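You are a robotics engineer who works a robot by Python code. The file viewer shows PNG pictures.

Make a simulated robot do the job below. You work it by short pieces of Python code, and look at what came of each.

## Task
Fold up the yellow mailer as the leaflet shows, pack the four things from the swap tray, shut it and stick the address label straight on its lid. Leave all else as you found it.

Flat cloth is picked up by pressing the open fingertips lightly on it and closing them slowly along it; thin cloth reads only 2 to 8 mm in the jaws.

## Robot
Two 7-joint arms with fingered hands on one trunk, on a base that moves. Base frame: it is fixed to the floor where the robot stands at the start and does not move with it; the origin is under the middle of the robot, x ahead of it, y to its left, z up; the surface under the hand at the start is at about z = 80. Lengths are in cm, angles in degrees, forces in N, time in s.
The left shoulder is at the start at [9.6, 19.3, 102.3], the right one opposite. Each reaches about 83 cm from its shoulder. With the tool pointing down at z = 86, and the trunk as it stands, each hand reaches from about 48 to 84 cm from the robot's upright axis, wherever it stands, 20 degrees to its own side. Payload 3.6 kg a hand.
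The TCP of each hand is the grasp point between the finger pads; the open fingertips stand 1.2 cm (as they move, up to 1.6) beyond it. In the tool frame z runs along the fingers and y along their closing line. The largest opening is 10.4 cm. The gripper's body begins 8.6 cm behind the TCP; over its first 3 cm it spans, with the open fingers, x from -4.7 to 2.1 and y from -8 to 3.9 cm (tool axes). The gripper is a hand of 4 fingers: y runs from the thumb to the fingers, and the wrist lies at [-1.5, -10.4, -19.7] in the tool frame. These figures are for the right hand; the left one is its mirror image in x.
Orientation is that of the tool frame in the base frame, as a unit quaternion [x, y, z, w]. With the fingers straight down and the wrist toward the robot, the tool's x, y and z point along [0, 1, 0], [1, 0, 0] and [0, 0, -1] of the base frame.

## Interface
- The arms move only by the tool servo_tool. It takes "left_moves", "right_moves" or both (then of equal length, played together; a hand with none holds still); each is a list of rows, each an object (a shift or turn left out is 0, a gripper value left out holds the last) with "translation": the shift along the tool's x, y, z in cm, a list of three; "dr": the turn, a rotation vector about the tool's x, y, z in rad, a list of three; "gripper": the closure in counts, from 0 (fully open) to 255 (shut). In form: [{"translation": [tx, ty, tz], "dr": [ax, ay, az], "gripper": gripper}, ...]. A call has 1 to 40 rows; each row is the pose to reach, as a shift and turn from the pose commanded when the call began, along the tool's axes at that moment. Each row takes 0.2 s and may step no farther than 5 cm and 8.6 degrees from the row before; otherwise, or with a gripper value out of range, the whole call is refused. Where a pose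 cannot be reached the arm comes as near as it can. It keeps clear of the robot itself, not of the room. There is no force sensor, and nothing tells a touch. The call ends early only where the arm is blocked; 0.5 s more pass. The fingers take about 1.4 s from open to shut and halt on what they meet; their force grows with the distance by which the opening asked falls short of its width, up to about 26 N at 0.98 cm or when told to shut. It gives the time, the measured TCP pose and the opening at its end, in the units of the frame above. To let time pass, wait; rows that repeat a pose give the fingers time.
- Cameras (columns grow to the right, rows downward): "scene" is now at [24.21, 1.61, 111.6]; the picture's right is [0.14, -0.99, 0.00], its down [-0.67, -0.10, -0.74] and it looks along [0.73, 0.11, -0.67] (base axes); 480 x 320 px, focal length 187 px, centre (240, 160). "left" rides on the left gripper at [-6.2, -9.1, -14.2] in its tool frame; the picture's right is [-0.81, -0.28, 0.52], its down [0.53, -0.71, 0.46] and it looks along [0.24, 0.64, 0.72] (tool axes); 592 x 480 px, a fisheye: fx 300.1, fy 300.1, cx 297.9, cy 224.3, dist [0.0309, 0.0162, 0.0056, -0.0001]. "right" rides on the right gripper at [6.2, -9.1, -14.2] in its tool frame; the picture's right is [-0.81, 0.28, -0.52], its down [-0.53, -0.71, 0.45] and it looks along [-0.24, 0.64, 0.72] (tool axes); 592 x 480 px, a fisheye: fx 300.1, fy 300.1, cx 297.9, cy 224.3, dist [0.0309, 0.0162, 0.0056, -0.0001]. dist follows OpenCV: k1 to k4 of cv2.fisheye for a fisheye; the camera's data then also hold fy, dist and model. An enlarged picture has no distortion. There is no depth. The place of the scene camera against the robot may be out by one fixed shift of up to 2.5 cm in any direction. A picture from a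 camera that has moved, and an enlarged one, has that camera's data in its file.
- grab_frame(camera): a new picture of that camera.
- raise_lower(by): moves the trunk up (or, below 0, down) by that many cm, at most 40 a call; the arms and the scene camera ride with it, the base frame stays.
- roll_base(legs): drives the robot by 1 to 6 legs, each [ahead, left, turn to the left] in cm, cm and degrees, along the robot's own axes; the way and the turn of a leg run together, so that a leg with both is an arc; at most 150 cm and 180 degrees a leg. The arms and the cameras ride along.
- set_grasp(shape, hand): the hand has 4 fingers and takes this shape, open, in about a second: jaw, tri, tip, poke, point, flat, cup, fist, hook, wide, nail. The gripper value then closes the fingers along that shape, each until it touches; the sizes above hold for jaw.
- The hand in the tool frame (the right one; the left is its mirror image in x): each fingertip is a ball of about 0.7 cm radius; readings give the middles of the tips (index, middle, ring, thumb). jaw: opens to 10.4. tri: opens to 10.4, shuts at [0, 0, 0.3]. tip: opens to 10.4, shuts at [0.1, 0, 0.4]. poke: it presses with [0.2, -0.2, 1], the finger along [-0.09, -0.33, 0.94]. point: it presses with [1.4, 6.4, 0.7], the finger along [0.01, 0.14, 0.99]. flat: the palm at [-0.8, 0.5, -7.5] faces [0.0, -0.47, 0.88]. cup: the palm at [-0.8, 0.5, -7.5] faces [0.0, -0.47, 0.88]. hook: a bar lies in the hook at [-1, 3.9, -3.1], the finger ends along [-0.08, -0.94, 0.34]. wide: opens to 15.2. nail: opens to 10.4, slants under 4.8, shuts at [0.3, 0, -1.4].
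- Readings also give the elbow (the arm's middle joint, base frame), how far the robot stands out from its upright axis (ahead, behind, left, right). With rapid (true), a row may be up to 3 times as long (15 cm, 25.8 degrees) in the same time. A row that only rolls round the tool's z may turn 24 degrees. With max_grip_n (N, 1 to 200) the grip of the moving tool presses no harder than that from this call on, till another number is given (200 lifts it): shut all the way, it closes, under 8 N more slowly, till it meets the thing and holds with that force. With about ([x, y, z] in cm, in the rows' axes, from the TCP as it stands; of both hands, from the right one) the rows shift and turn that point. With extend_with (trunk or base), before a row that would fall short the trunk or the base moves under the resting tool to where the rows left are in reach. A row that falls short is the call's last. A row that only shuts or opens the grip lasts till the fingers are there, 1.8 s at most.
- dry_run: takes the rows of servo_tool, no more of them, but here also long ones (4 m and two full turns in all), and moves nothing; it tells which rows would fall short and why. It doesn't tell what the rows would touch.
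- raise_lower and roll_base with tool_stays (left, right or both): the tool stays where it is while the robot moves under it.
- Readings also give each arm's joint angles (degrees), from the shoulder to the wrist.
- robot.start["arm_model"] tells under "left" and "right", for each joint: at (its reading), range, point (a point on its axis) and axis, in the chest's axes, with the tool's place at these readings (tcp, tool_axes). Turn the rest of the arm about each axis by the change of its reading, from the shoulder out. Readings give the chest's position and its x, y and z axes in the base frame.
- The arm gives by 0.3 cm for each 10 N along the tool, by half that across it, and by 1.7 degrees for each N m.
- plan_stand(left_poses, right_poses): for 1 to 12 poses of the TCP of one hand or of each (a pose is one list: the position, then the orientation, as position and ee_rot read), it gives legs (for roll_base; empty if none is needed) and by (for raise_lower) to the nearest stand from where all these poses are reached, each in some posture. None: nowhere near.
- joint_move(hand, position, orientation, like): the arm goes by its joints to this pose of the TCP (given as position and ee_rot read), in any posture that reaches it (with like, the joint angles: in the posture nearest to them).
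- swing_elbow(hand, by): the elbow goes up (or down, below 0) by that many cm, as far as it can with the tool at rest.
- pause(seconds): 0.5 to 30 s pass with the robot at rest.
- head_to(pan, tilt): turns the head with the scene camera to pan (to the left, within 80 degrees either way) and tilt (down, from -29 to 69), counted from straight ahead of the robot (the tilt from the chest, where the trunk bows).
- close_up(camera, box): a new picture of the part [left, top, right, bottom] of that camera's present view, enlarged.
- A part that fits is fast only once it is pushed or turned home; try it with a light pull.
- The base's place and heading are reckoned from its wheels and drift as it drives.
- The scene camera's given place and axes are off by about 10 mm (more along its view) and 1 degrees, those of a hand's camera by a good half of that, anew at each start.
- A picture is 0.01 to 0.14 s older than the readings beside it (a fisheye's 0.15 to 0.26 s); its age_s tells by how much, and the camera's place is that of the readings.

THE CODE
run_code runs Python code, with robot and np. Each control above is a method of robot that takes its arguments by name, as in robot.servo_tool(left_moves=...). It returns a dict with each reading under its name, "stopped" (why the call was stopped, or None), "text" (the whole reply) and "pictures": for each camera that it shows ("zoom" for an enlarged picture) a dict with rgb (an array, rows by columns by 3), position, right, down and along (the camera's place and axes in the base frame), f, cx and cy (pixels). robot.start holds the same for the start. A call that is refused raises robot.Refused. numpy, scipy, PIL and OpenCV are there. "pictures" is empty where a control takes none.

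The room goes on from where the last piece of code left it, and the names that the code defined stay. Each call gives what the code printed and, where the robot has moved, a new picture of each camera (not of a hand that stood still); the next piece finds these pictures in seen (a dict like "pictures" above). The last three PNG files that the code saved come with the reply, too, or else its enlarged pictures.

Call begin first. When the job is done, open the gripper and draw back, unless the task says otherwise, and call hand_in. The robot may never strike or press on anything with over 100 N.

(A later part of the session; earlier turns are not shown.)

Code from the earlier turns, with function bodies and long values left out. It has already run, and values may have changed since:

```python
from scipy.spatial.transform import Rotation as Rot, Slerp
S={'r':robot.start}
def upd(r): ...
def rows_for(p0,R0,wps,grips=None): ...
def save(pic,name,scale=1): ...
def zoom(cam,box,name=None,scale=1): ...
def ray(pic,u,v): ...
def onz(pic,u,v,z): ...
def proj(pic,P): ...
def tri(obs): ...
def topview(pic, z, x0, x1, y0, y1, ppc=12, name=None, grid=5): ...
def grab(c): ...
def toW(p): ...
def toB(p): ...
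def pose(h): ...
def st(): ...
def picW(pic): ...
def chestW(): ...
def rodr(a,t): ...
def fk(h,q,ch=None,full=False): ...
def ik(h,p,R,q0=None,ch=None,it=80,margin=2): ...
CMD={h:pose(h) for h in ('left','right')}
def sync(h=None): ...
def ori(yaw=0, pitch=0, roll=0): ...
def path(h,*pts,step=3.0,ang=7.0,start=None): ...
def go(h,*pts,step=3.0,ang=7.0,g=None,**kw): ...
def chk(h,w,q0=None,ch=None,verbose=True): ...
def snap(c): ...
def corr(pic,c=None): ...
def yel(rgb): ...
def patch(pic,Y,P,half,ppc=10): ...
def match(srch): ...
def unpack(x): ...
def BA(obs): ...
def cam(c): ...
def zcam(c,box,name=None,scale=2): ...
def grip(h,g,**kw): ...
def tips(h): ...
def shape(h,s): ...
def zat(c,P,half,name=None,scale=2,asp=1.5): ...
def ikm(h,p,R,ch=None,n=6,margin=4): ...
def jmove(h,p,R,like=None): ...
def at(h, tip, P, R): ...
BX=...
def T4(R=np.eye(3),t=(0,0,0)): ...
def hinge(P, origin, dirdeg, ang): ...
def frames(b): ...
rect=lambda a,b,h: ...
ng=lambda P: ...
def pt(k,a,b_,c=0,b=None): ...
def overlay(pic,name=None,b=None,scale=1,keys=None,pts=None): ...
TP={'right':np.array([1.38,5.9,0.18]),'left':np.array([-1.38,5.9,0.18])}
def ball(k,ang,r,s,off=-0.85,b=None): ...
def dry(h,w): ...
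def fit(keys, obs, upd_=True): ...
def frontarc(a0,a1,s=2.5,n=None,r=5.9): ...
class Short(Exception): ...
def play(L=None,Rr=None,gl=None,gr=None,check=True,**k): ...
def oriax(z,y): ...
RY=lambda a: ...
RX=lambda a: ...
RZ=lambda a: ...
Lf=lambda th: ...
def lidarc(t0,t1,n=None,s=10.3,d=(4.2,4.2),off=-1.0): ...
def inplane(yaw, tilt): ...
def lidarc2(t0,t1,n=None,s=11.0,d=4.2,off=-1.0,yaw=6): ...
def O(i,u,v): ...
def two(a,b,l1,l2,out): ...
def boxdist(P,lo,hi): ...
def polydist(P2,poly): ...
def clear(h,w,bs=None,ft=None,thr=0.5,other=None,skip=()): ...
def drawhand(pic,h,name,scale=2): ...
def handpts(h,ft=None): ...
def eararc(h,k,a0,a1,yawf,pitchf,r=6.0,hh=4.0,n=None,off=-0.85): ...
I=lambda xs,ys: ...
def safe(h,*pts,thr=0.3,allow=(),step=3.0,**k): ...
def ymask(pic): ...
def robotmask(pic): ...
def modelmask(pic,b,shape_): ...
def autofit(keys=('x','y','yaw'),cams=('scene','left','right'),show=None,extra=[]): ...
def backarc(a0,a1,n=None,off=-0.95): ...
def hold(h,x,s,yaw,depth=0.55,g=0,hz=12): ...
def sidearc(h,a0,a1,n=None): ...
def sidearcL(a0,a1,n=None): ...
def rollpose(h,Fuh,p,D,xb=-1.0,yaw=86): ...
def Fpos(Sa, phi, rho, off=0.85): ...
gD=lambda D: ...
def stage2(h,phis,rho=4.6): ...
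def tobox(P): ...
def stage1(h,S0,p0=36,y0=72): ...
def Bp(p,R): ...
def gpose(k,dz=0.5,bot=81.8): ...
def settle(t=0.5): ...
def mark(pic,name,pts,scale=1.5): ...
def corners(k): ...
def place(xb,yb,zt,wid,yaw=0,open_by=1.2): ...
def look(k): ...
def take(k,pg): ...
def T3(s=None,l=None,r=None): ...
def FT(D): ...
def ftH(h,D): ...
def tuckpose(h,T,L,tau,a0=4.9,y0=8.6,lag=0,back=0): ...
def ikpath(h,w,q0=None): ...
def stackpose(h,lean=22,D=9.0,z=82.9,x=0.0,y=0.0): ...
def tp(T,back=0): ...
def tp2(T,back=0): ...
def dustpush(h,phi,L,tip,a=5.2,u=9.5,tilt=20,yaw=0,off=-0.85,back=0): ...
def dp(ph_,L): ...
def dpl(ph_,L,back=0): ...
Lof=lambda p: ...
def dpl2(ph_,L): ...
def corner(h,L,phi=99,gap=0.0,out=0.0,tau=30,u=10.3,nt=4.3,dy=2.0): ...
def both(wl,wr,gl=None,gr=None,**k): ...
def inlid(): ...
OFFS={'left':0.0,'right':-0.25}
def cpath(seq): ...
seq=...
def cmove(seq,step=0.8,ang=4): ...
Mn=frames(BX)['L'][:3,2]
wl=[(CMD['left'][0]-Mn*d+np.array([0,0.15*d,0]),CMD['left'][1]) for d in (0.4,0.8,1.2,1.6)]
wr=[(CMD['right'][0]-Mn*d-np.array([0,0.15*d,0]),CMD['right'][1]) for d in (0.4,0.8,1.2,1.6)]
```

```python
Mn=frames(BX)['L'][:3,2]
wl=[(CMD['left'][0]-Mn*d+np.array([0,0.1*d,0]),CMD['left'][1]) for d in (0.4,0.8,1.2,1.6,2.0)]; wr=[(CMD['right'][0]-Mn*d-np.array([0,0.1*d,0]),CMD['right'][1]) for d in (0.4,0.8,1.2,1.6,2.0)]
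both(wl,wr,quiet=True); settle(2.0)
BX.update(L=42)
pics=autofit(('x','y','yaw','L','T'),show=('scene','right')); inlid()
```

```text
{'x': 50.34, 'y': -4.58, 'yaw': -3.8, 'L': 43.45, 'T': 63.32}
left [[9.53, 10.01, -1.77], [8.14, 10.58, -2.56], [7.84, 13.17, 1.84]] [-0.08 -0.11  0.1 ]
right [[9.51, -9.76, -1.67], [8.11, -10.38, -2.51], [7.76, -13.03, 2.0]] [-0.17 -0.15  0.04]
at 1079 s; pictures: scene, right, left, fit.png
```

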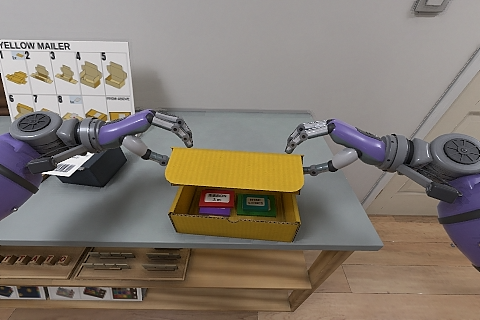

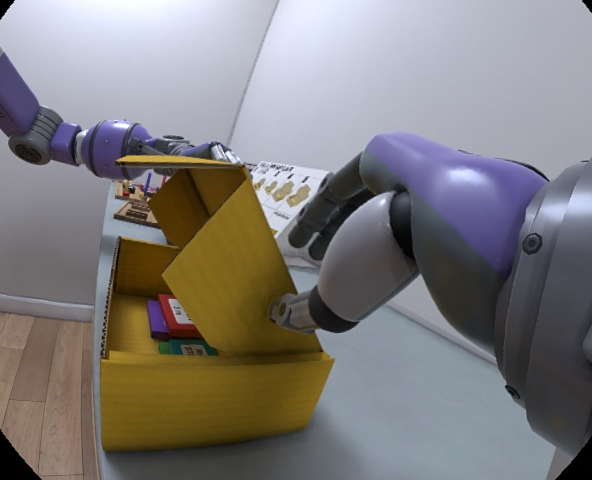

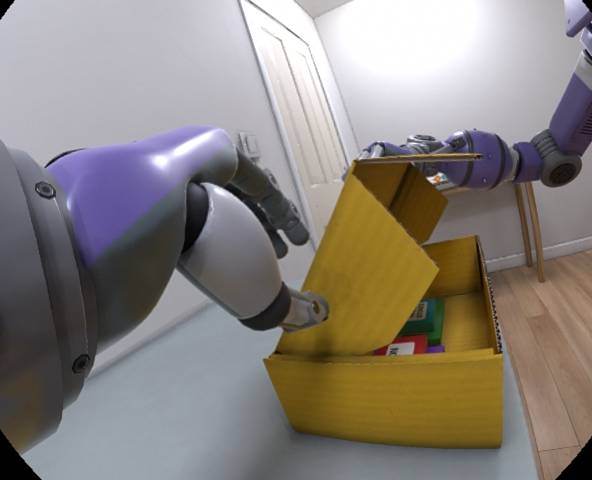

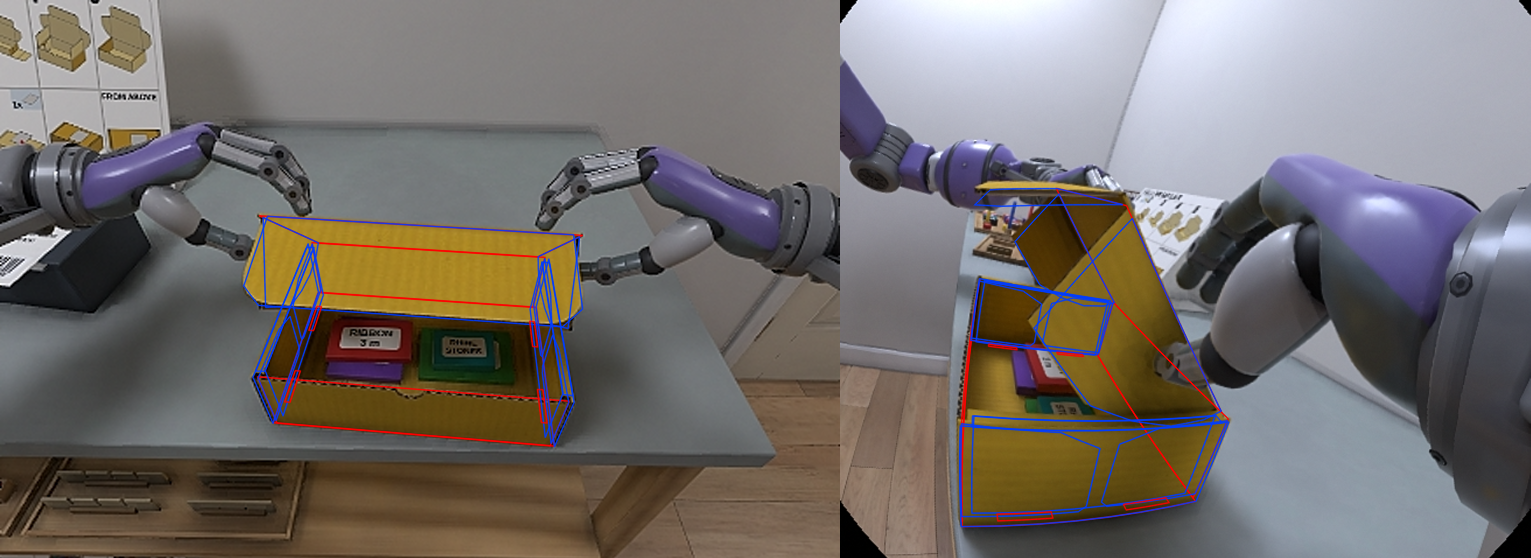

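```python
ZL=zat('left',pt('floor',-3,8,11),135,'l.png',1.7); ZR=zat('right',pt('floor',-3,-8,11),135,'r.png',1.7); ZS=zat('scene',pt('floor',-5,0,10),55,'s.png',2)
```

```text
at 1079 s; pictures: l.png, r.png, s.png
```

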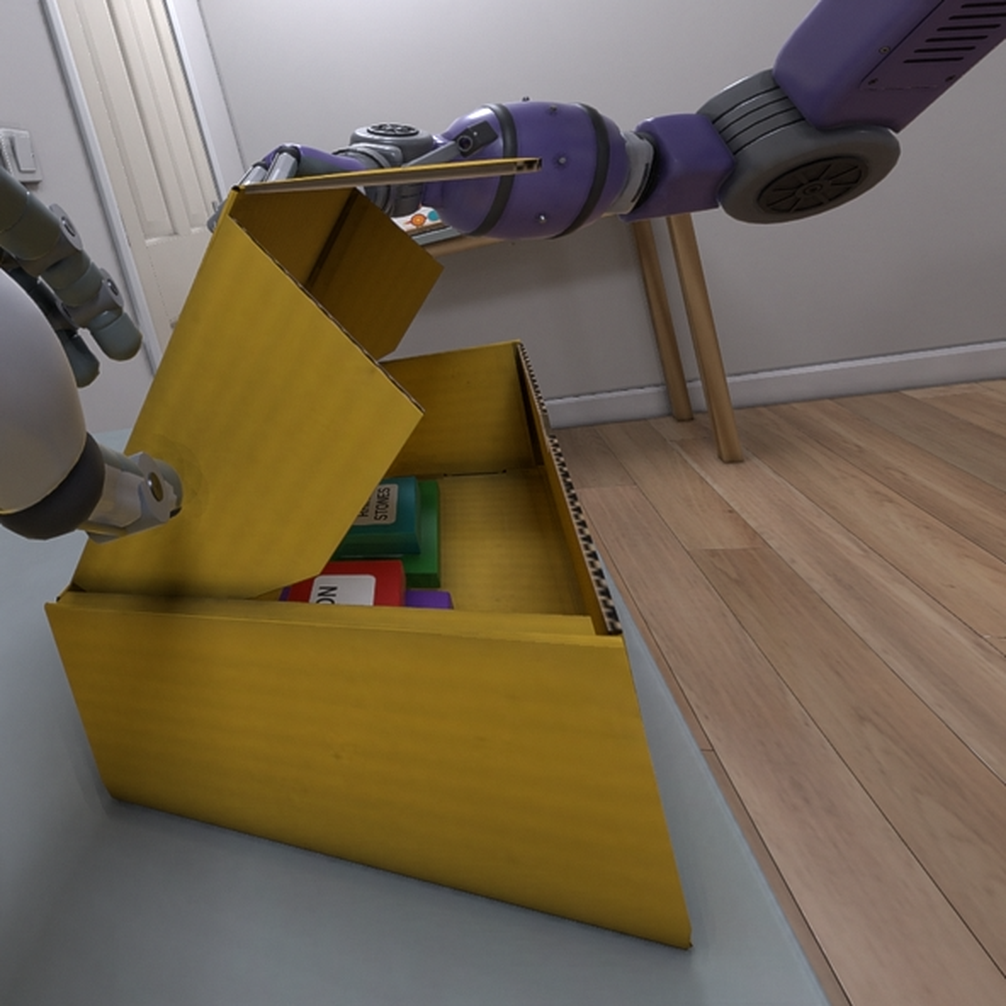

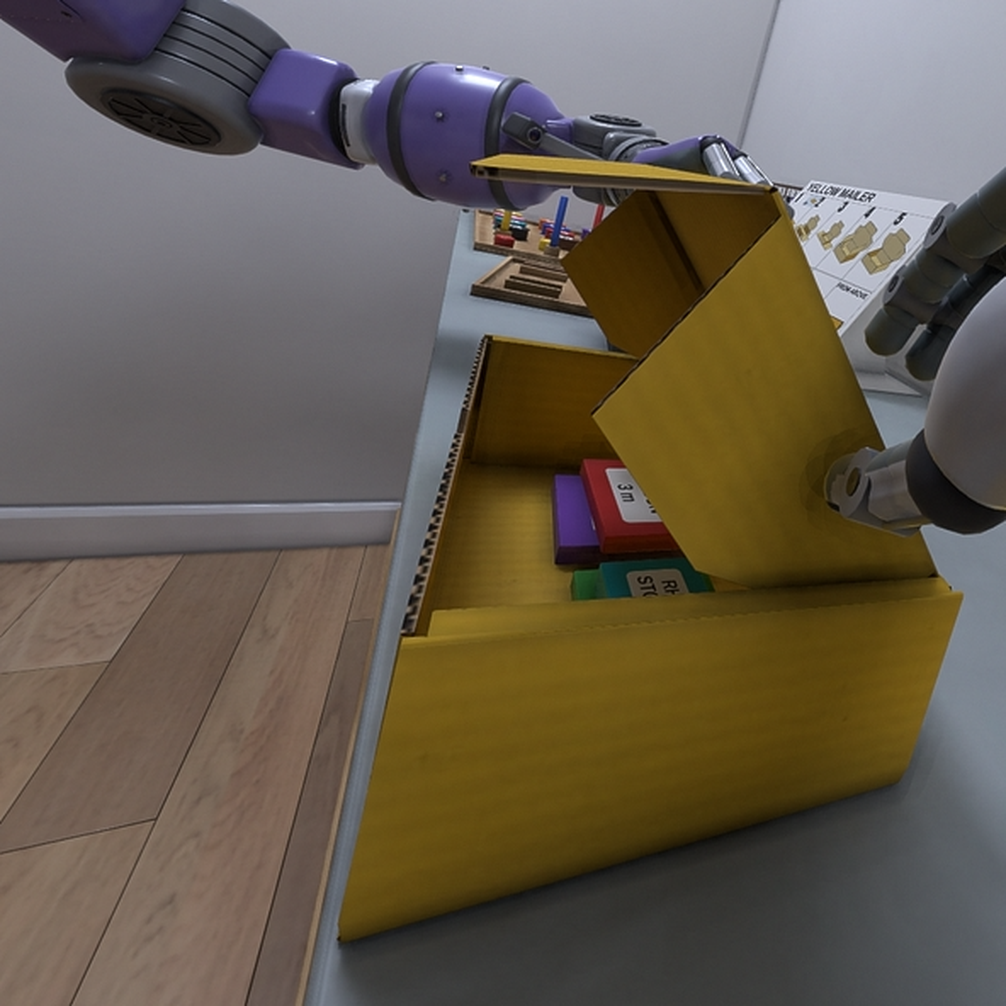

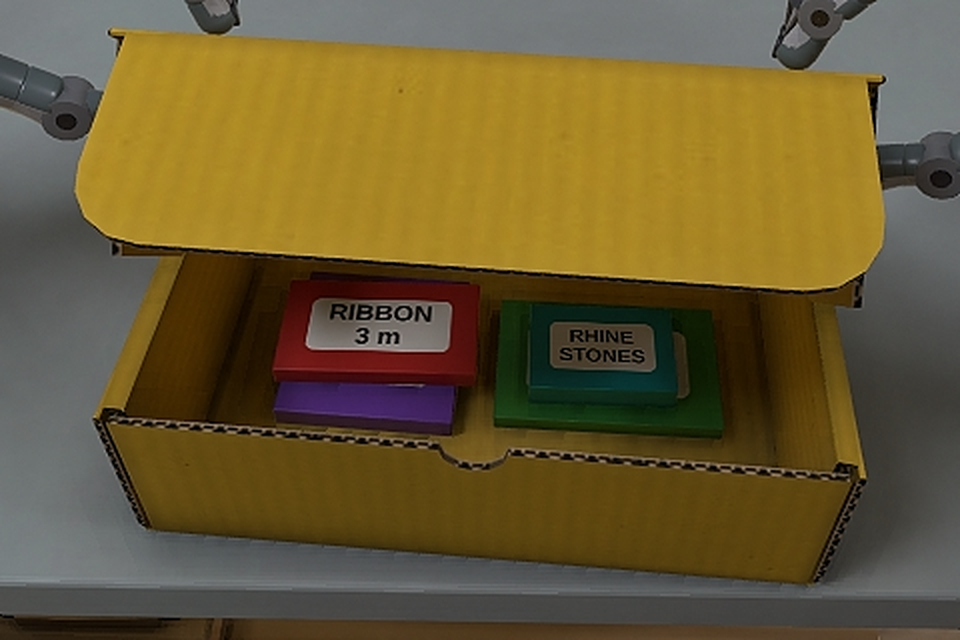

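```python
def ony(pic,u,v,yb,sc):
    o,d=ray(pic,(u+.5)/sc-.5,(v+.5)/sc-.5); o2=tobox(o); d2=tobox(o+d)-o2
    return o2+d2*(yb-o2[1])/d2[1]
for nm,pic,sg,P in (('L',ZL,1,dict(tf=(622,636,12.28),tr=(47,604,12.28),bf=(691,948,12.28),br=(112,797,12.28),hinge=(74,587,11.15),crease=(236,189,11.08),tip=(541,163,9.5),dust=(424,412,11.15))),
                    ('R',ZR,-1,dict(tf=(401,638,12.28),tr=(962,594,12.28),bf=(339,940,12.28),br=(897,783,12.28),hinge=(936,577,11.15),crease=(774,191,11.08),tip=(471,170,9.5),dust=(593,414,11.15)))):
    Q={k:ony(pic,u,v,sg*y,1.7)[[0,2]] for k,(u,v,y) in P.items()}
    print(nm,{k:np.round(v,2).tolist() for k,v in Q.items()})
    a=Q['crease']-Q['hinge']; t=Q['tip']-Q['crease']
    print('lid len',np.linalg.norm(a).round(2),'theta',np.degrees(np.arctan2(-a[0],a[1])).round(1),'tuck len',np.linalg.norm(t).round(2),'dir',np.degrees(np.arctan2(-t[0],t[1])).round(1))
```

```text
L {'tf': [-7.93, 7.83], 'tr': [7.46, 7.7], 'bf': [-7.83, 0.43], 'br': [7.41, 0.29], 'hinge': [7.13, 7.59], 'crease': [-2.34, 18.94], 'tip': [-8.64, 17.41], 'dust': [-5.26, 12.58]}
lid len 14.78 theta 39.8 tuck len 6.48 dir 103.6
R {'tf': [-7.86, 7.71], 'tr': [7.65, 7.58], 'bf': [-7.76, 0.28], 'br': [7.45, 0.16], 'hinge': [7.34, 7.49], 'crease': [-2.19, 18.91], 'tip': [-8.58, 17.37], 'dust': [-5.12, 12.51]}
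lid len 14.87 theta 39.9 tuck len 6.57 dir 103.5
at 1079 s; pictures: none, as the robot has not moved
```

```python
BX.update(B=91.5,L=38.5,T=63.6,x=50.25)
FP={'right':np.array([[1.38,6.31,0.08],[-0.9,-0.4,-4.6],[-2.55,-0.7,-5.3],[0.9,2.0,-2.5]])}
def backpose(lean=20,yaw=80,y=0.0,gap=0.0,z=4.8):
    R=Rot.from_euler('z',BX['yaw'],degrees=True)*Rot.from_euler('y',-lean,degrees=True)*ori(yaw,0)
    return at('right',TP['right'],pt('floor',7.83+0.72+gap,y,z),R)
def tuckpush(th,T,R,a=4.3,y=0.0,off=-0.83):
    b=dict(BX); b.update(L=th-(b['B']-90),T=T); return at('left',TP['left'],pt('T',a,y,off,b),R),b
SEQ=[(40,62),(44,75),(48,86),(52,95),(56,102),(60,106),(64,107),(68,106)]
for sh in (0,-5):
    d=np.array([-sh,0,0])
    for lean,yaw in ((10,80),(20,70),(20,50)):
        p,R=backpose(lean,yaw); q,e,a=ikm('right',p+d,R,n=3); print(sh,'back',lean,yaw,round(e,1),np.round(q))
        if sh==0: clear('right',[(p,R)],ft=FP['right'],thr=1.0)
    for yaw,pit in ((-30,35),(-50,35),(-60,50),(-40,55)):
        R=ori(yaw,pit); ws=[tuckpush(*s,R) for s in SEQ]
        o=ikpath('left',[(x[0][0]+d,R) for x in ws]); print(sh,'push',yaw,pit,max(round(x[1],1) for x in o),np.round(o[0][0]),np.round(o[-1][0]))
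        if sh==0: clear('left',[x[0] for x in ws],[x[1] for x in ws],ft=FP['right']*[-1,1,1],thr=0.8,other=[backpose()])
```

```text
0 back 10 80 0.0 [ 98.  39. -69.  90.  85. -57. -36.]
right 1 rows; near: {'B/index': (-0.2, 0), 'B/thumb': (-1.0, 0), 'L/index': (-0.2, 0), 'L/thumb': (-1.0, 0)}
0 back 20 70 0.0 [ 96.  46. -75. 105.  62. -45. -12.]
right 1 rows; near: {'B/index': (-0.6, 0), 'B/middle': (0.0, 0), 'B/thumb': (-0.1, 0), 'L/index': (-0.6, 0), 'L/middle': (-0.2, 0), 'L/thumb': (-1.9, 0), 'L/palm': (-0.5, 0), 'L/wrist': (0.2, 0), 'DR/thumb': (-0.6, 0), 'DR/palm': (-0.5, 0), 'DR/wrist': (0.2, 0)}
0 back 20 50 0.0 [ 93.  47. -77. 116.  34. -50.  28.]
right 1 rows; near: {'B/index': (-0.7, 0), 'B/middle': (-0.5, 0), 'B/ring': (-0.2, 0), 'L/index': (-0.8, 0), 'L/middle': (-1.0, 0), 'L/ring': (-0.8, 0), 'L/thumb': (0.7, 0), 'L/palm': (-1.8, 0), 'L/wrist': (-1.6, 0), 'T/palm': (0.7, 0), 'T/wrist': (-1.3, 0), 'T/camera': (0.2, 0), 'DR/thumb': (0.8, 0), 'DR/palm': (-1.8, 0), 'DR/wrist': (-2.4, 0)}
0 push -30 35 5.9 [105.  63. -91. 140.  11. -37.  75.] [ 53.  55. -72. 142. -31. -50.  74.]
left 8 rows; near: {'T/index': (-0.1, 7), 'T/middle': (0.7, 0), 'T/ring': (0.7, 0), 'F/index': (0.6, 7)}
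0 push -50 35 1.6 [108.  71. -93. 140.  24. -18.  57.] [ 80.  68. -86. 139. -17. -24.  76.]
left 8 rows; near: {'T/index': (-0.1, 6), 'T/middle': (0.2, 0), 'T/ring': (0.2, 0), 'T/thumb': (0.3, 0), 'F/index': (0.6, 7), 'F/ring': (0.8, 7)}
0 push -60 50 0.0 [ 65.  68. -58. 134.  30.  -0.  31.] [ 51.  62. -58. 123.  23.  10.  23.]
left 8 rows; near: {'T/index': (-0.1, 2), 'T/middle': (-0.9, 1), 'T/ring': (-0.9, 6), 'T/thumb': (-0.5, 0), 'F/middle': (-0.5, 7), 'F/ring': (-0.8, 7), 'F/index': (0.6, 7)}
0 push -40 55 1.3 [ 25.  44. -27. 140.   1. -15.  34.] [ 13.  37. -27. 130.  -8.  -3.  29.]
left 8 rows; near: {'T/index': (-0.1, 7), 'T/middle': (-0.8, 0), 'T/ring': (-0.7, 1), 'T/thumb': (0.4, 0), 'F/ring': (0.5, 7), 'F/index': (0.6, 7)}
-5 back 10 80 0.0 [100.  32. -68.  74.  89. -60. -46.]
-5 back 20 70 0.0 [ 98.  40. -74.  92.  70. -44. -22.]
-5 back 20 50 0.0 [ 95.  43. -77. 104.  40. -45.  20.]
-5 push -30 35 3.1 [104.  57. -88. 140.  10. -50.  76.] [ 86.  55. -95. 140. -22. -58.  85.]
-5 push -50 35 0.0 [ 83.  64. -63. 136.  38. -29.  37.] [ 64.  61. -62. 130.  18. -20.  39.]
-5 push -60 50 0.0 [ 87.  65. -78. 124.  52.   5.  16.] [ 76.  60. -81. 114.  46.  16.   9.]
-5 push -40 55 0.0 [ 52.  56. -51. 137. -28. -25.  77.] [ 28.  42. -36. 124. -53.  -7.  83.]
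at 1079 s; pictures: none, as the robot has not moved
```

```python
pl,Rl=CMD['left']; pr,Rr_=CMD['right']
wl=path('left',pl+np.array([0,5,2]),(np.array([48,19,101]),ori(-70,35))); wr=path('right',pr+np.array([0,-5,2]),(np.array([54,-28,99]),ori(80,15)))
clear('left',wl,thr=0.8); clear('right',wr,thr=0.8)
both(wl,wr,quiet=True)
shape('left','poke'); shape('right','poke'); settle(0.8)
print(S['r']['left_fingertips'],S['r']['right_fingertips']); st()
TKR=np.array(S['r']['right_fingertips'][0]); TKL=np.array(S['r']['left_fingertips'][0])
def LR(lean,yaw,pit): return Rot.from_euler('z',BX['yaw'],degrees=True)*Rot.from_euler('y',-lean,degrees=True)*ori(yaw,pit)
import io,contextlib
def minclear(h,w,bs=None,other=None,ign=()):
    with contextlib.redirect_stdout(io.StringIO()): res=clear(h,w,bs,thr=2.5,other=other)
    r=[(v[0],k) for k,v in res.items() if k not in ign]
    return sorted(r)[:2]
for lean in (0,8):
  for yaw in (80,95):
    for pit in (0,20):
        p,R=at('right',TKR,pt('floor',8.55,0,5.3),LR(lean,yaw,pit)); q,e,a=ikm('right',p+np.array([4,0,0]),R,n=3)
        print('back',lean,yaw,pit,round(e,1),np.round(q),minclear('right',[(p,R)],ign=[('B','index')]))
```

```text
left 6 rows; near: {}
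right 8 rows; near: {}
right at [ 53.73 -28.3   99.13] err [-0.27 -0.3   0.13] 0.4 deg w 3.4
[[-0.25, -0.09, 0.34], [0.9, -0.41, -4.69], [2.47, -0.7, -5.55], [-0.63, -0.19, -4.14]] [[0.13, -0.03, 0.31], [-0.89, -0.42, -4.64], [-2.42, -0.72, -5.57], [0.57, -0.32, -4.12]]
left [ 47.9   18.72 101.03] y [ 0.28 -0.77  0.57] z [ 0.2  -0.54 -0.82] w 0.0 poke J [63.8, 75.5, -24.4, 105.0, 139.6, -56.8, -62.5] elb [ 15.14  45.3  105.84]
right [ 53.74 -28.26  99.14] y [0.17 0.95 0.26] z [ 0.04  0.26 -0.97] w 0.01 poke J [87.2, 50.6, -26.6, 82.3, 107.9, -92.6, -53.6] elb [ 27.16 -46.45 102.83]
t 1085.3 base [3.68, -27.93, 17.2] trunk [-35.4, 18.2] chest [  6.43  -4.   113.14]
back 0 80 0 0.0 [104.  20. -68.  61.  92. -67. -43.] [(-0.9, ('B', 'thumb')), (-0.9, ('L', 'thumb'))]
back 0 80 20 0.0 [ 93.  26. -59.  66. 105. -56. -57.] [(-1.1, ('B', 'thumb')), (-1.1, ('L', 'thumb'))]
back 0 95 0 0.0 [106.  13. -66.  47.  98. -76. -64.] [(-0.4, ('B', 'thumb')), (-0.4, ('L', 'thumb'))]
back 0 95 20 0.0 [ 98.  17. -57.  45. 111. -74. -78.] [(-0.4, ('B', 'thumb')), (-0.4, ('L', 'thumb'))]
back 8 80 0 0.0 [103.  24. -70.  72.  86. -59. -38.] [(-1.0, ('L', 'thumb')), (-0.9, ('B', 'thumb'))]
back 8 80 20 0.0 [ 92.  30. -61.  74. 103. -49. -58.] [(-1.1, ('L', 'thumb')), (-0.9, ('B', 'thumb'))]
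back 8 95 0 0.0 [104.  19. -68.  61.  94. -69. -60.] [(-0.7, ('B', 'thumb')), (-0.7, ('L', 'thumb'))]
back 8 95 20 0.0 [ 96.  22. -57.  57. 109. -67. -78.] [(-0.6, ('B', 'thumb')), (-0.6, ('L', 'thumb'))]
at 1085 s; pictures: scene, right, left
```

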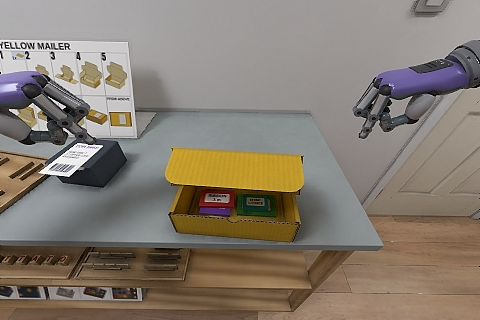

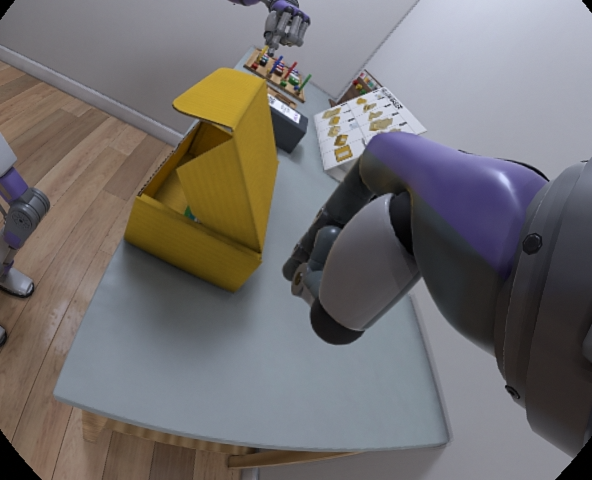

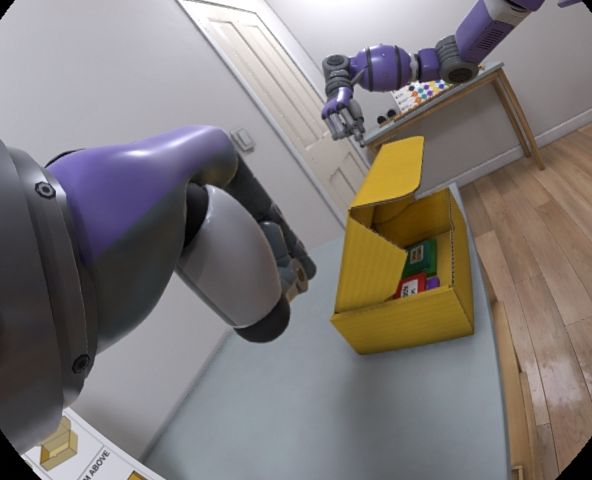

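```python
def tuckpush(th,T,R,a=4.3,y=0.0,off=-0.83):
    b=dict(BX); b.update(L=th-(b['B']-90),T=T); return at('left',TKL,pt('T',a,y,off,b),R),b
bp=at('right',TKR,pt('floor',8.55,0,5.3),LR(0,90,10))
for lean in (20,35,50):
  for yaw in (-60,-80):
    for pit in (10,30):
        R=LR(lean,yaw,pit); ws=[tuckpush(*s,R) for s in SEQ]
        es=[]
        for sh in (0,4):
            o=ikpath('left',[(x[0][0]+np.array([sh,0,0]),R) for x in ws]); es.append(max(round(x[1],1) for x in o))
        print(lean,yaw,pit,es,np.round(o[0][0]),np.round(o[-1][0]),minclear('left',[x[0] for x in ws],[x[1] for x in ws],other=[bp],ign=[('T','index'),('F','index')]))
```

```text
20 -60 10 [0.0, 0.0] [105.  47. -68. 131.  56. -54.  17.] [ 91.  49. -74. 131.  38. -46.  18.] [(-0.5, ('T', 'middle')), (-0.4, ('L', 'middle'))]
20 -60 30 [0.2, 0.0] [ 92.  57. -67. 132.  46. -25.  14.] [ 74.  55. -67. 128.  30. -16.  13.] [(-0.4, ('L', 'ring')), (-0.4, ('T', 'ring'))]
20 -80 10 [0.0, 0.0] [105.  45. -64. 122.  82. -55. -18.] [ 93.  47. -71. 123.  69. -45. -20.] [(-0.4, ('L', 'ring')), (-0.4, ('T', 'ring'))]
20 -80 30 [0.0, 0.0] [ 92.  52. -59. 119. 103. -37. -47.] [ 78.  52. -62. 117. 103. -30. -61.] [(-0.3, ('L', 'ring')), (-0.3, ('T', 'ring'))]
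35 -60 10 [2.1, 0.0] [101.  50. -72. 139.  32. -50.  22.] [ 84.  51. -76. 136.  10. -43.  25.] [(0.2, ('L', 'ring')), (0.2, ('T', 'ring'))]
35 -60 30 [0.8, 0.0] [ 83.  58. -65. 135.  17. -18.  23.] [ 61.  53. -59. 128.   1.  -9.  20.] [(-0.0, ('T', 'thumb')), (0.7, ('L', 'ring'))]
35 -80 10 [0.0, 0.0] [105.  50. -70. 131.  63. -46. -13.] [ 91.  51. -75. 131.  45. -38. -12.] [(0.2, ('L', 'ring')), (0.2, ('T', 'ring'))]
35 -80 30 [0.0, 0.0] [ 98.  57. -71. 125. 100. -21. -57.] [ 81.  56. -71. 121. 105. -15. -78.] [(0.3, ('T', 'thumb')), (0.6, ('L', 'ring'))]
50 -60 10 [3.7, 1.0] [ 117.   53. -100.  140.   -5.  -43.   48.] [  98.   51. -103.  136.  -30.  -45.   53.] [(0.3, ('T', 'thumb')), (1.3, ('L', 'ring'))]
50 -60 30 [0.4, 0.0] [ 69.  56. -57. 134. -13. -11.  32.] [ 44.  47. -46. 124. -26.   3.  26.] [(-0.6, ('T', 'thumb')), (0.9, ('F', 'thumb'))]
50 -80 10 [1.8, 0.0] [103.  53. -75. 138.  37. -40.  -5.] [ 85.  53. -78. 135.  16. -33.  -3.] [(0.7, ('T', 'thumb')), (1.4, ('L', 'ring'))]
50 -80 30 [0.0, 0.0] [ 118.   60. -100.  129.   60.    2.  -29.] [ 97.  58. -96. 123.  54.   7. -39.] [(-0.1, ('T', 'thumb')), (0.8, ('F', 'thumb'))]
at 1085 s; pictures: none, as the robot has not moved
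```

```python
wl=path('left',(np.array([50,19,102]),ori(-70,30))); wr=path('right',(np.array([58,-28,99]),ori(85,10)))
both(wl,wr,quiet=True)
upd(robot.roll_base(legs=[[-5,0,0]])); sync(); shape('right','jaw'); grip('right',gD(7.0)); settle()
pics=autofit(('x','y','yaw'),show=('scene','left')); st()
def backpose(gap=0.0,lean=4,z=4.6,y=0.0):
    R=LR(lean,90,0)*Rot.from_euler('z',0,degrees=True)
    f=np.array(S['r']['right_fingertips']); a=np.degrees(np.arctan2(f[0,0]-f[3,0],f[0,1]-f[3,1]))
    R=LR(lean,90-a,0)
    return at('right',(f[0]+f[3])/2,pt('floor',7.83+0.72+gap,y,z),R)
for lean in (0,4,8):
    p,R=backpose(lean=lean); q,e,a=ikm('right',p,R,n=3)
    print(lean,round(e,1),np.round(q),np.round([tobox(p+R.apply(f)) for f in S['r']['right_fingertips']],2).tolist()); clear('right',[(p,R)],thr=0.8)
```

```text
right at [ 52.82 -28.14  99.04] err [-0.09 -0.06 -0.07] 0.2 deg w 5.43
{'x': 50.25, 'y': -4.48, 'yaw': -2.84}
left [ 44.9   18.88 102.11] y [ 0.3  -0.81  0.5 ] z [ 0.17 -0.47 -0.87] w 0.0 poke J [75.3, 69.9, -29.0, 100.7, 129.5, -63.5, -53.5] elb [ 13.15  44.14 105.04]
right [ 52.83 -28.16  99.05] y [0.09 0.98 0.17] z [ 0.02  0.17 -0.98] w 5.43 jaw J [98.7, 41.8, -33.2, 66.0, 100.9, -100.3, -62.2] elb [ 26.45 -42.64 105.16]
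t 1091.3 base [-0.91, -29.26, 17.3] trunk [-35.4, 18.3] chest [  1.26  -3.93 113.23]
0 0.0 [105.  14. -67.  49.  95. -70. -56.] [[8.55, 3.5, 4.58], [10.37, 3.29, 4.58], [11.86, 3.23, 4.97], [8.55, -3.5, 4.62]]
right 1 rows; near: {'B/index': (0.1, 0), 'B/thumb': (-0.3, 0), 'L/index': (0.2, 0), 'L/thumb': (-0.3, 0)}
4 0.0 [104.  17. -68.  56.  93. -67. -53.] [[8.55, 3.5, 4.58], [10.37, 3.29, 4.71], [11.82, 3.23, 5.2], [8.55, -3.5, 4.62]]
right 1 rows; near: {'B/index': (-0.0, 0), 'B/thumb': (-0.5, 0), 'L/index': (-0.0, 0), 'L/thumb': (-0.5, 0), 'L/camera': (0.6, 0), 'T/camera': (0.8, 0)}
8 0.0 [103.  20. -69.  62.  91. -63. -51.] [[8.55, 3.5, 4.58], [10.35, 3.29, 4.83], [11.78, 3.23, 5.43], [8.55, -3.5, 4.62]]
right 1 rows; near: {'B/index': (-0.2, 0), 'B/thumb': (-0.7, 0), 'L/index': (-0.2, 0), 'L/thumb': (-0.7, 0), 'L/camera': (-0.6, 0), 'T/camera': (-0.4, 0), 'DR/camera': (0.0, 0)}
at 1091 s; pictures: scene, right, left, fit.png
```

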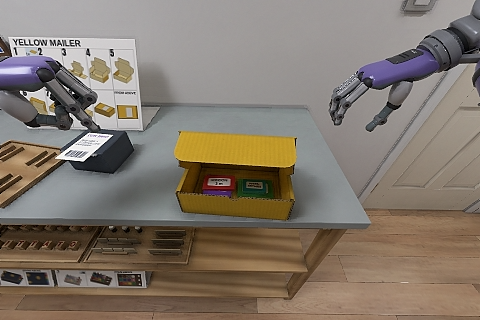

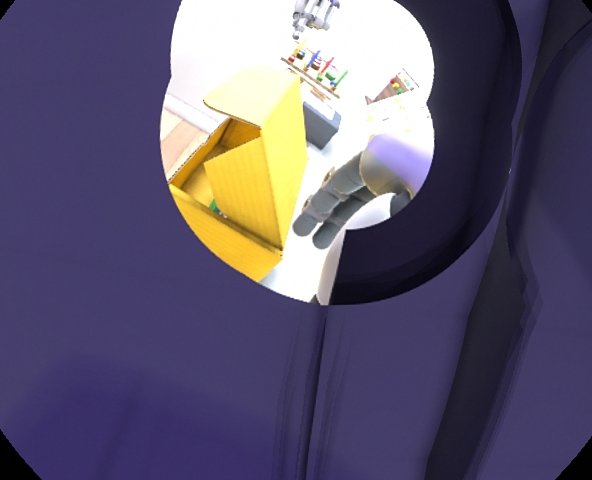

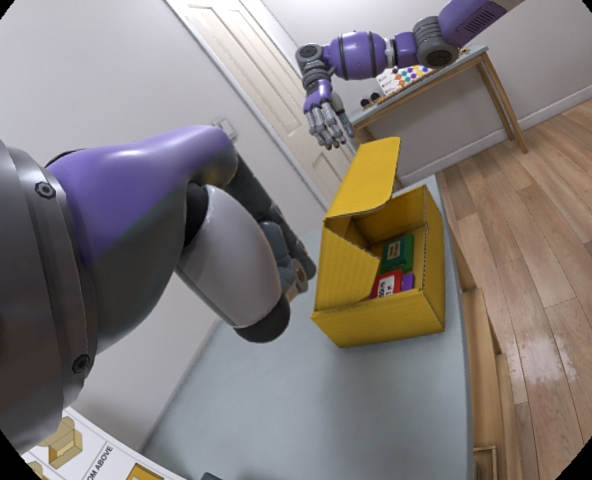

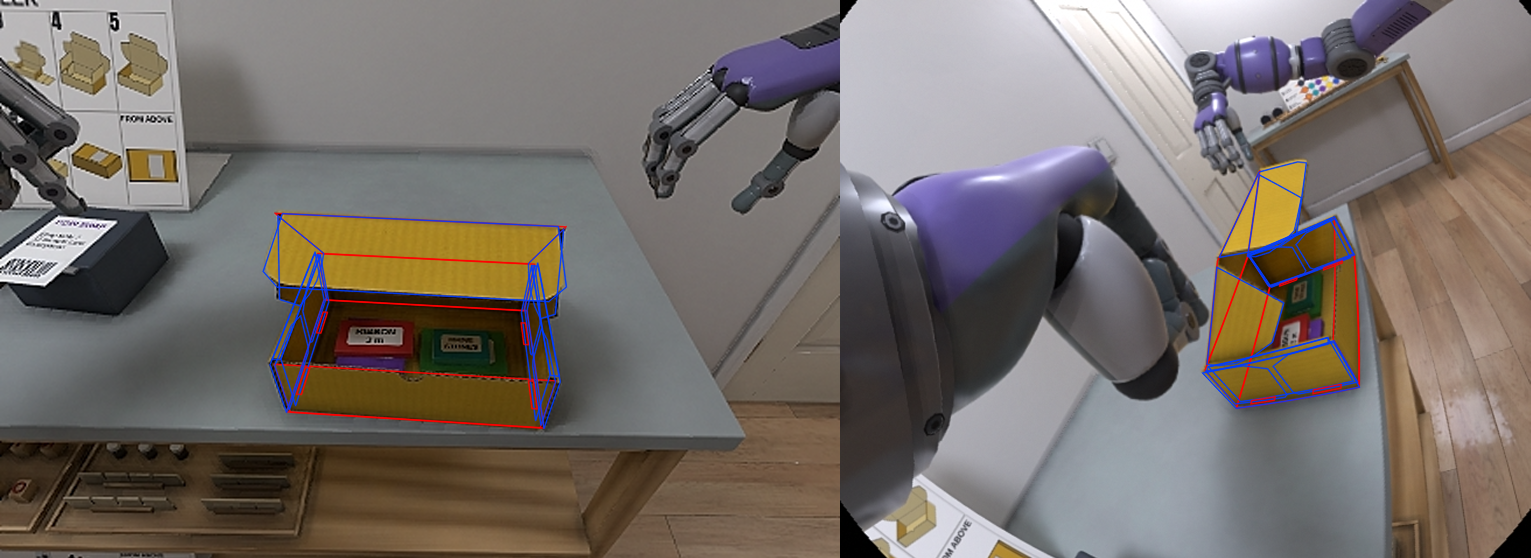

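```python
BX.update(yaw=-3.2)
def backpose(gap=0.0,lean=0,z=4.9,y=0.0):
    f=np.array(S['r']['right_fingertips']); a=np.degrees(np.arctan2(f[0,0]-f[3,0]-0.25,f[0,1]-f[3,1]))
    R=LR(lean,90-a-4.0,0)
    return at('right',f[0],pt('floor',7.83+0.72+gap,y+3.5,z),R)
p,R=backpose(gap=0.6); print(np.round([tobox(p+R.apply(f)) for f in S['r']['right_fingertips']],2).tolist())
if tobox(p+R.apply(S['r']['right_fingertips'][3]))[0]<9.15:
    R=LR(0,93,0); p,R=at('right',S['r']['right_fingertips'][0],pt('floor',9.15,3.5,4.9),R); print(np.round([tobox(p+R.apply(f)) for f in S['r']['right_fingertips']],2).tolist())
w=path('right',(p+np.array([1.5,-17,10]),R),p+np.array([2,-6,8]),p+np.array([1.5,0,4]),p+np.array([1,0,0]),p)
res=clear('right',w,thr=0.8); print(robot.dry_run(right_moves=rows_for(*CMD['right'],w))['text'][:200])
assert min([v[0] for v in res.values()]+[9])>0.1
play(Rr=w,quiet=True); settle(); st(); print(np.round([tobox(t) for t in tips('right')],2).tolist())
```

```text
[[9.15, 3.5, 4.9], [10.96, 3.23, 4.9], [12.45, 3.11, 5.29], [8.91, -3.5, 4.94]]
[[9.15, 3.5, 4.9], [10.98, 3.55, 4.9], [12.46, 3.69, 5.29], [10.13, -3.44, 4.94]]
right 14 rows; near: {'B/index': (0.6, 13), 'L/index': (0.6, 13)}
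right hand would fall short: row 4, 11 (row 4: the arm is stretched; short by 0.6 cm and 1.0 degrees; another posture of the arm reaches the last pose; with extend_with the robot looks for a place fro
DRY: right hand would fall short: row 4, 11 (row 4: the arm is stretched; short by 0.6 cm and 1.0 degrees; another posture of the arm reaches the last pose; with extend_with the robot looks for a place from which the rows are in reach)
right fingertips at the last pose, as now bent (base frame): [[59.7, -8.0, 85.1], [61.3, -7.6, 85.1], [62.9, -7.1, 85.5], [62.3, -14.6, 85.2]]
Traceback (most recent call last):
  File "code193", line 12, in <module>
    play(Rr=w,quiet=True); settle(); st(); print(np.round([tobox(t) for t in tips('right')],2).tolist())
    ~~~~^^^^^^^^^^^^^^^^^
  File "code36", line 11, in play
    print('DRY:',t[:600]); raise Short('dry run failed, nothing moved')
                           ^^^^^^^^^^^^^^^^^^^^^^^^^^^^^^^^^^^^^^^^^^^^
Short: dry run failed, nothing moved
at 1091 s; pictures: scene
```

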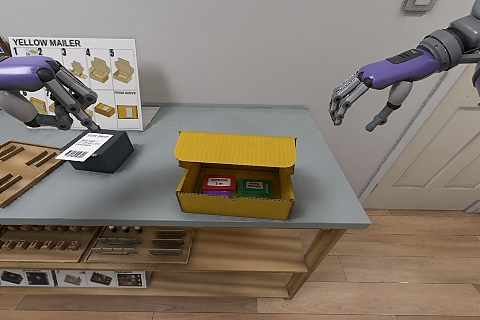

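```python
R=LR(2,87.5,0); p,R=at('right',S['r']['right_fingertips'][0],pt('floor',9.0,3.5,4.9),R); print(np.round([tobox(p+R.apply(f)) for f in S['r']['right_fingertips']],2).tolist())
w=path('right',(np.array([55,-27,96]),LR(2,80,0)),(p+np.array([0,-17,7]),LR(2,84,0)),(p+np.array([0.4,-6,5]),R),p+np.array([0.4,0,3]),p)
res=clear('right',w,thr=0.8); t=robot.dry_run(right_moves=rows_for(*CMD['right'],w))['text']; print(t[:300])
assert min([v[0] for v in res.values()]+[9])>0.1
play(Rr=w,quiet=True); settle(); st(); print(np.round([tobox(t) for t in tips('right')],2).tolist())
```

```text
[[9.0, 3.5, 4.9], [10.82, 3.37, 4.96], [12.3, 3.38, 5.41], [9.31, -3.5, 4.95]]
right 14 rows; near: {'B/index': (0.5, 13), 'B/thumb': (0.4, 13), 'L/index': (0.5, 13), 'L/thumb': (0.4, 13)}
every row is in reach
right fingertips at the last pose, as now bent (base frame): [[59.6, -8.1, 85.1], [61.2, -7.8, 85.1], [62.8, -7.4, 85.6], [61.5, -14.8, 85.2]]
left [ 44.9   18.88 102.11] y [ 0.3  -0.81  0.5 ] z [ 0.17 -0.47 -0.87] w 0.0 poke J [75.3, 69.9, -29.0, 100.7, 129.5, -63.5, -53.5] elb [ 13.15  44.14 105.04]
right [59.7  -5.01 85.47] y [0.1  0.99 0.  ] z [ 0.03 -0.   -1.  ] w 5.41 jaw J [99.6, 9.9, -48.9, 47.5, 79.3, -78.2, -59.3] elb [ 32.61 -26.17 102.38]
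t 1095.1 base [-0.91, -29.26, 17.3] trunk [-35.4, 18.3] chest [  1.26  -3.93 113.23]
[[9.02, 3.53, 4.95], [10.85, 3.39, 5.01], [12.33, 3.39, 5.45], [9.32, -3.47, 4.99]]
at 1095 s; pictures: scene, right
```

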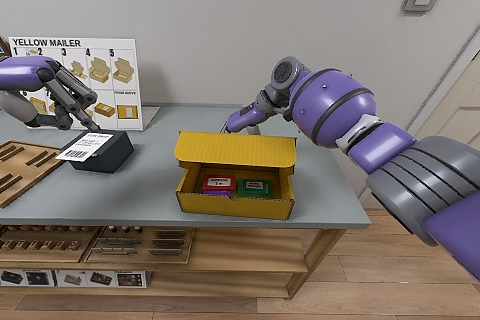

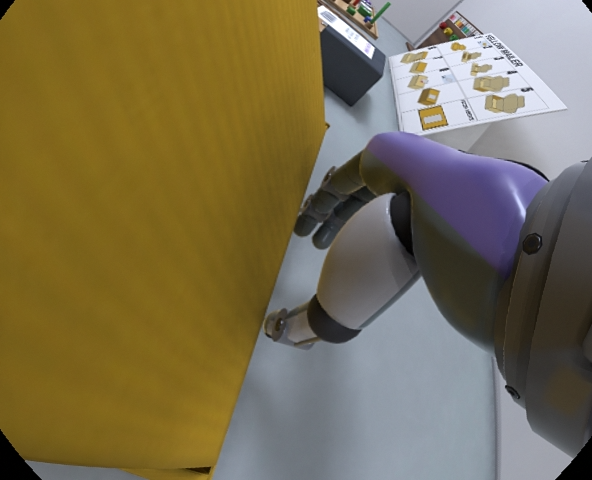

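```python
X0=BX['x']
def tk(th,T,off=-0.83,a=4.3,dx=None):
    R=LR(np.interp(th+T,[100,175],[42,58]),-80,12)
    (p,R),b=tuckpush(th,T,R,a=a,off=off)
    d=np.interp(T,[63,78],[0,0.45]) if dx is None else dx
    b['x']=X0+d+BX['x']-X0
    return (p+np.array([d,0,0]),R),b
SEQ=[(40,63),(42,69),(44,75),(46,81),(48,86),(50,91),(52,96),(54,100),(56,103),(58,106),(60,108),(62,108),(64,108),(66,107),(68,106)]
ws=[tk(*s) for s in SEQ]
clear('left',[x[0] for x in ws],[x[1] for x in ws],thr=0.8)
p0,R0=tk(40,63,off=-1.8)[0]
w=path('left',(p0+np.array([0,8,5]),R0),p0+np.array([0,0,2]),p0)
clear('left',w,thr=1.0); print(robot.dry_run(left_moves=rows_for(*CMD['left'],w+[x[0] for x in ws]))['text'][:300])
play(L=w,quiet=True); settle(); st()
pics=autofit(('x','y','yaw','L','T'),cams=('scene','left'),show=('scene','left'))
```

```text
left 15 rows; near: {'T/index': (0.0, 0), 'F/index': (0.6, 14)}
left 11 rows; near: {}
every row is in reach
left fingertips at the last pose, as now bent (base frame): [[44.7, -15.4, 88.8], [40.8, -14.8, 92.1], [40.8, -14.0, 93.8], [40.7, -15.3, 90.6]]
left [ 43.48  -4.11 100.02] y [-0.07 -0.96  0.27] z [ 0.68 -0.24 -0.69] w 0.0 poke J [84.8, 44.4, -48.8, 133.1, 56.9, -53.1, -24.7] elb [23.06 35.54 99.52]
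right [59.7  -5.02 85.47] y [0.1  0.99 0.  ] z [ 0.03 -0.   -1.  ] w 5.41 jaw J [99.6, 9.9, -48.9, 47.5, 79.3, -78.2, -59.3] elb [ 32.61 -26.17 102.38]
t 1098.3 base [-0.91, -29.26, 17.3] trunk [-35.4, 18.3] chest [  1.24  -3.94 113.26]
{'x': 50.19, 'y': -4.55, 'yaw': -3.29, 'L': 37.9, 'T': 64.12}
at 1098 s; pictures: scene, left, fit.png
```

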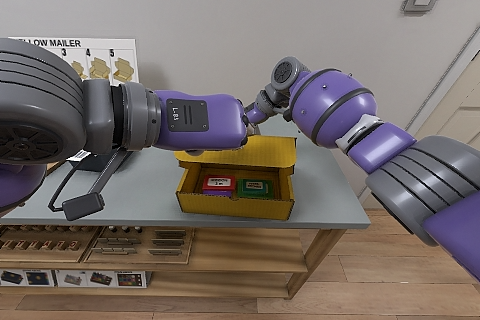

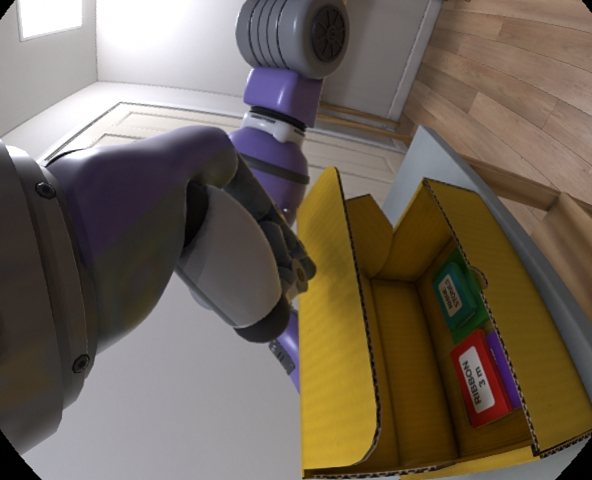

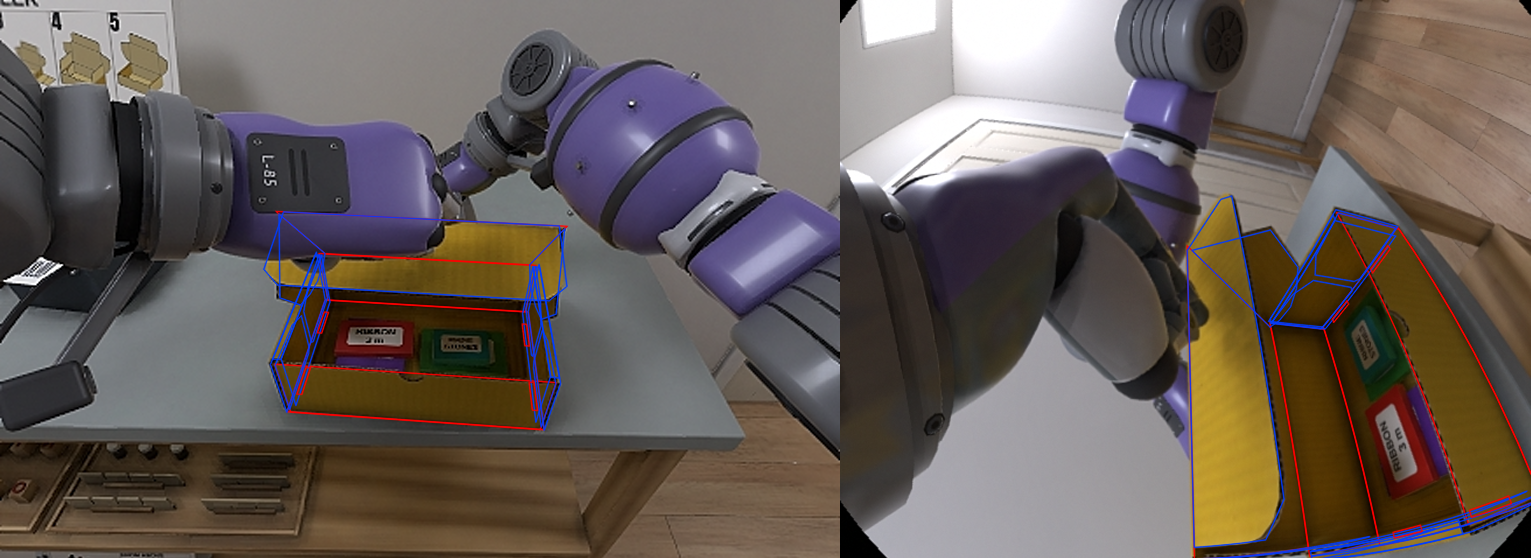

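```python
def tk2(th,T): return tk(th,T,a=np.interp(T,[63,100],[4.7,4.5]))
play(L=[tk(40,63,off=-1.3,a=4.7)[0]]+[tk2(*s)[0] for s in SEQ[:7]],quiet=True); settle()
BX.update(L=51,T=94,x=BX['x']+0.45,B=90)
pics=autofit(('x','y','yaw','L','T'),cams=('scene','left'),show=('scene','left'))
def intuck(): print('tip in T',np.round((np.linalg.inv(frames(BX)['T'])@np.r_[tips('left')[0],1])[:3],2),'err',np.round(pose('left')[0]-CMD['left'][0],2),'tuck tip',np.round(tobox(pt('T',6.75,0)),2))
intuck()
```

```text
{'x': 50.99, 'y': -4.68, 'yaw': -1.75, 'L': 52.69, 'T': 90.28}
tip in T [ 4.63  0.33 -1.  ] err [-0.1  -0.06  0.1 ] tuck tip [-8.26 -0.   10.95]
at 1101 s; pictures: scene, left, fit.png
```

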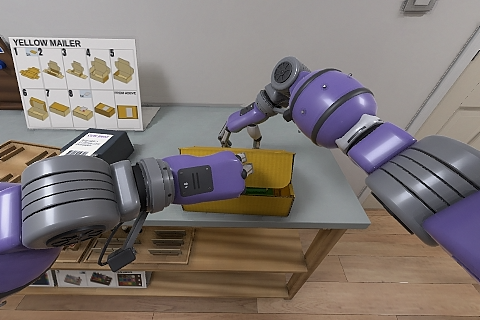

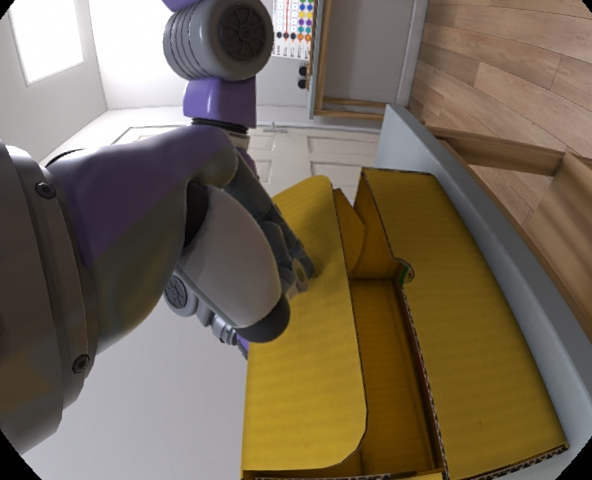

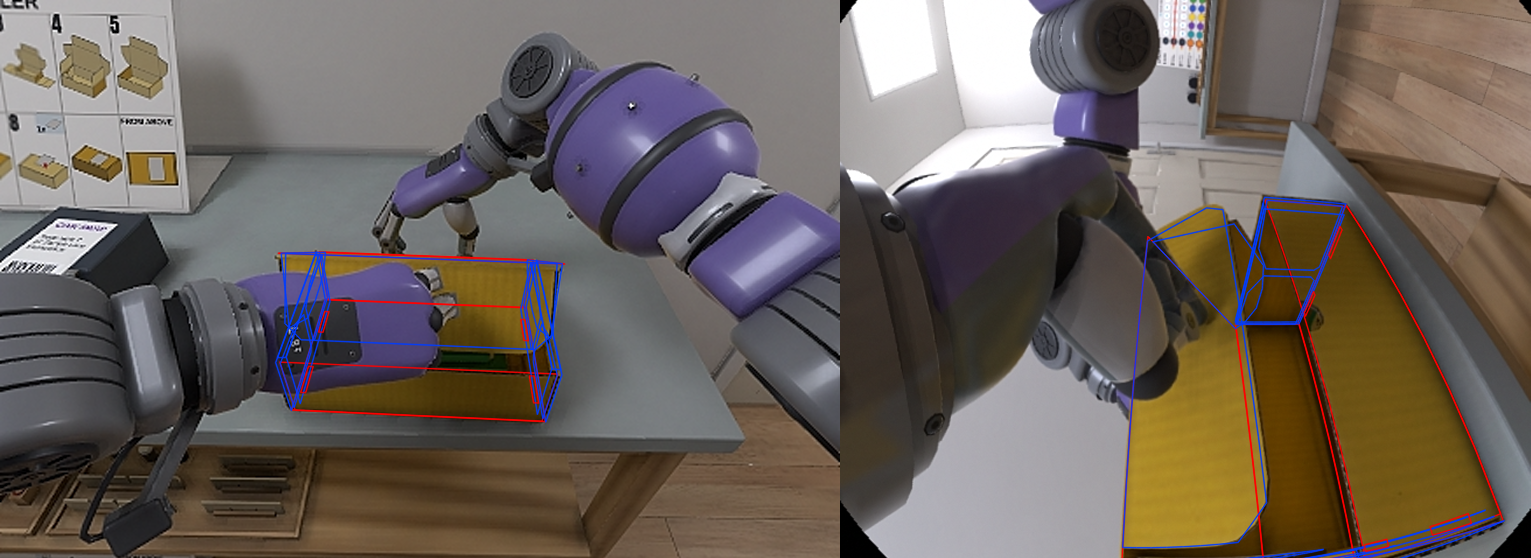

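```python
def tk3(th,T,a=4.55,off=-0.85): return tk(th,T,a=a,off=off,dx=0)
play(L=[tk3(*s)[0] for s in ((54,96),(55.5,100),(57,104),(58.5,106),(60,107))],quiet=True); settle()
BX.update(L=60,T=105)
pics=autofit(('x','y','yaw','L','T'),cams=('scene','left'),show=('scene','left')); intuck()
zat('left',pt('floor',-7.5,6,7.5),110,'l.png',1.5)
```

```text
{'x': 51.02, 'y': -4.49, 'yaw': -0.69, 'L': 59.14, 'T': 100.95}
tip in T [ 4.88 -0.18 -0.61] err [-0.17  0.05 -0.05] tuck tip [-7.44 -0.    8.6 ]
at 1103 s; pictures: scene, left, fit.png, l.png
```

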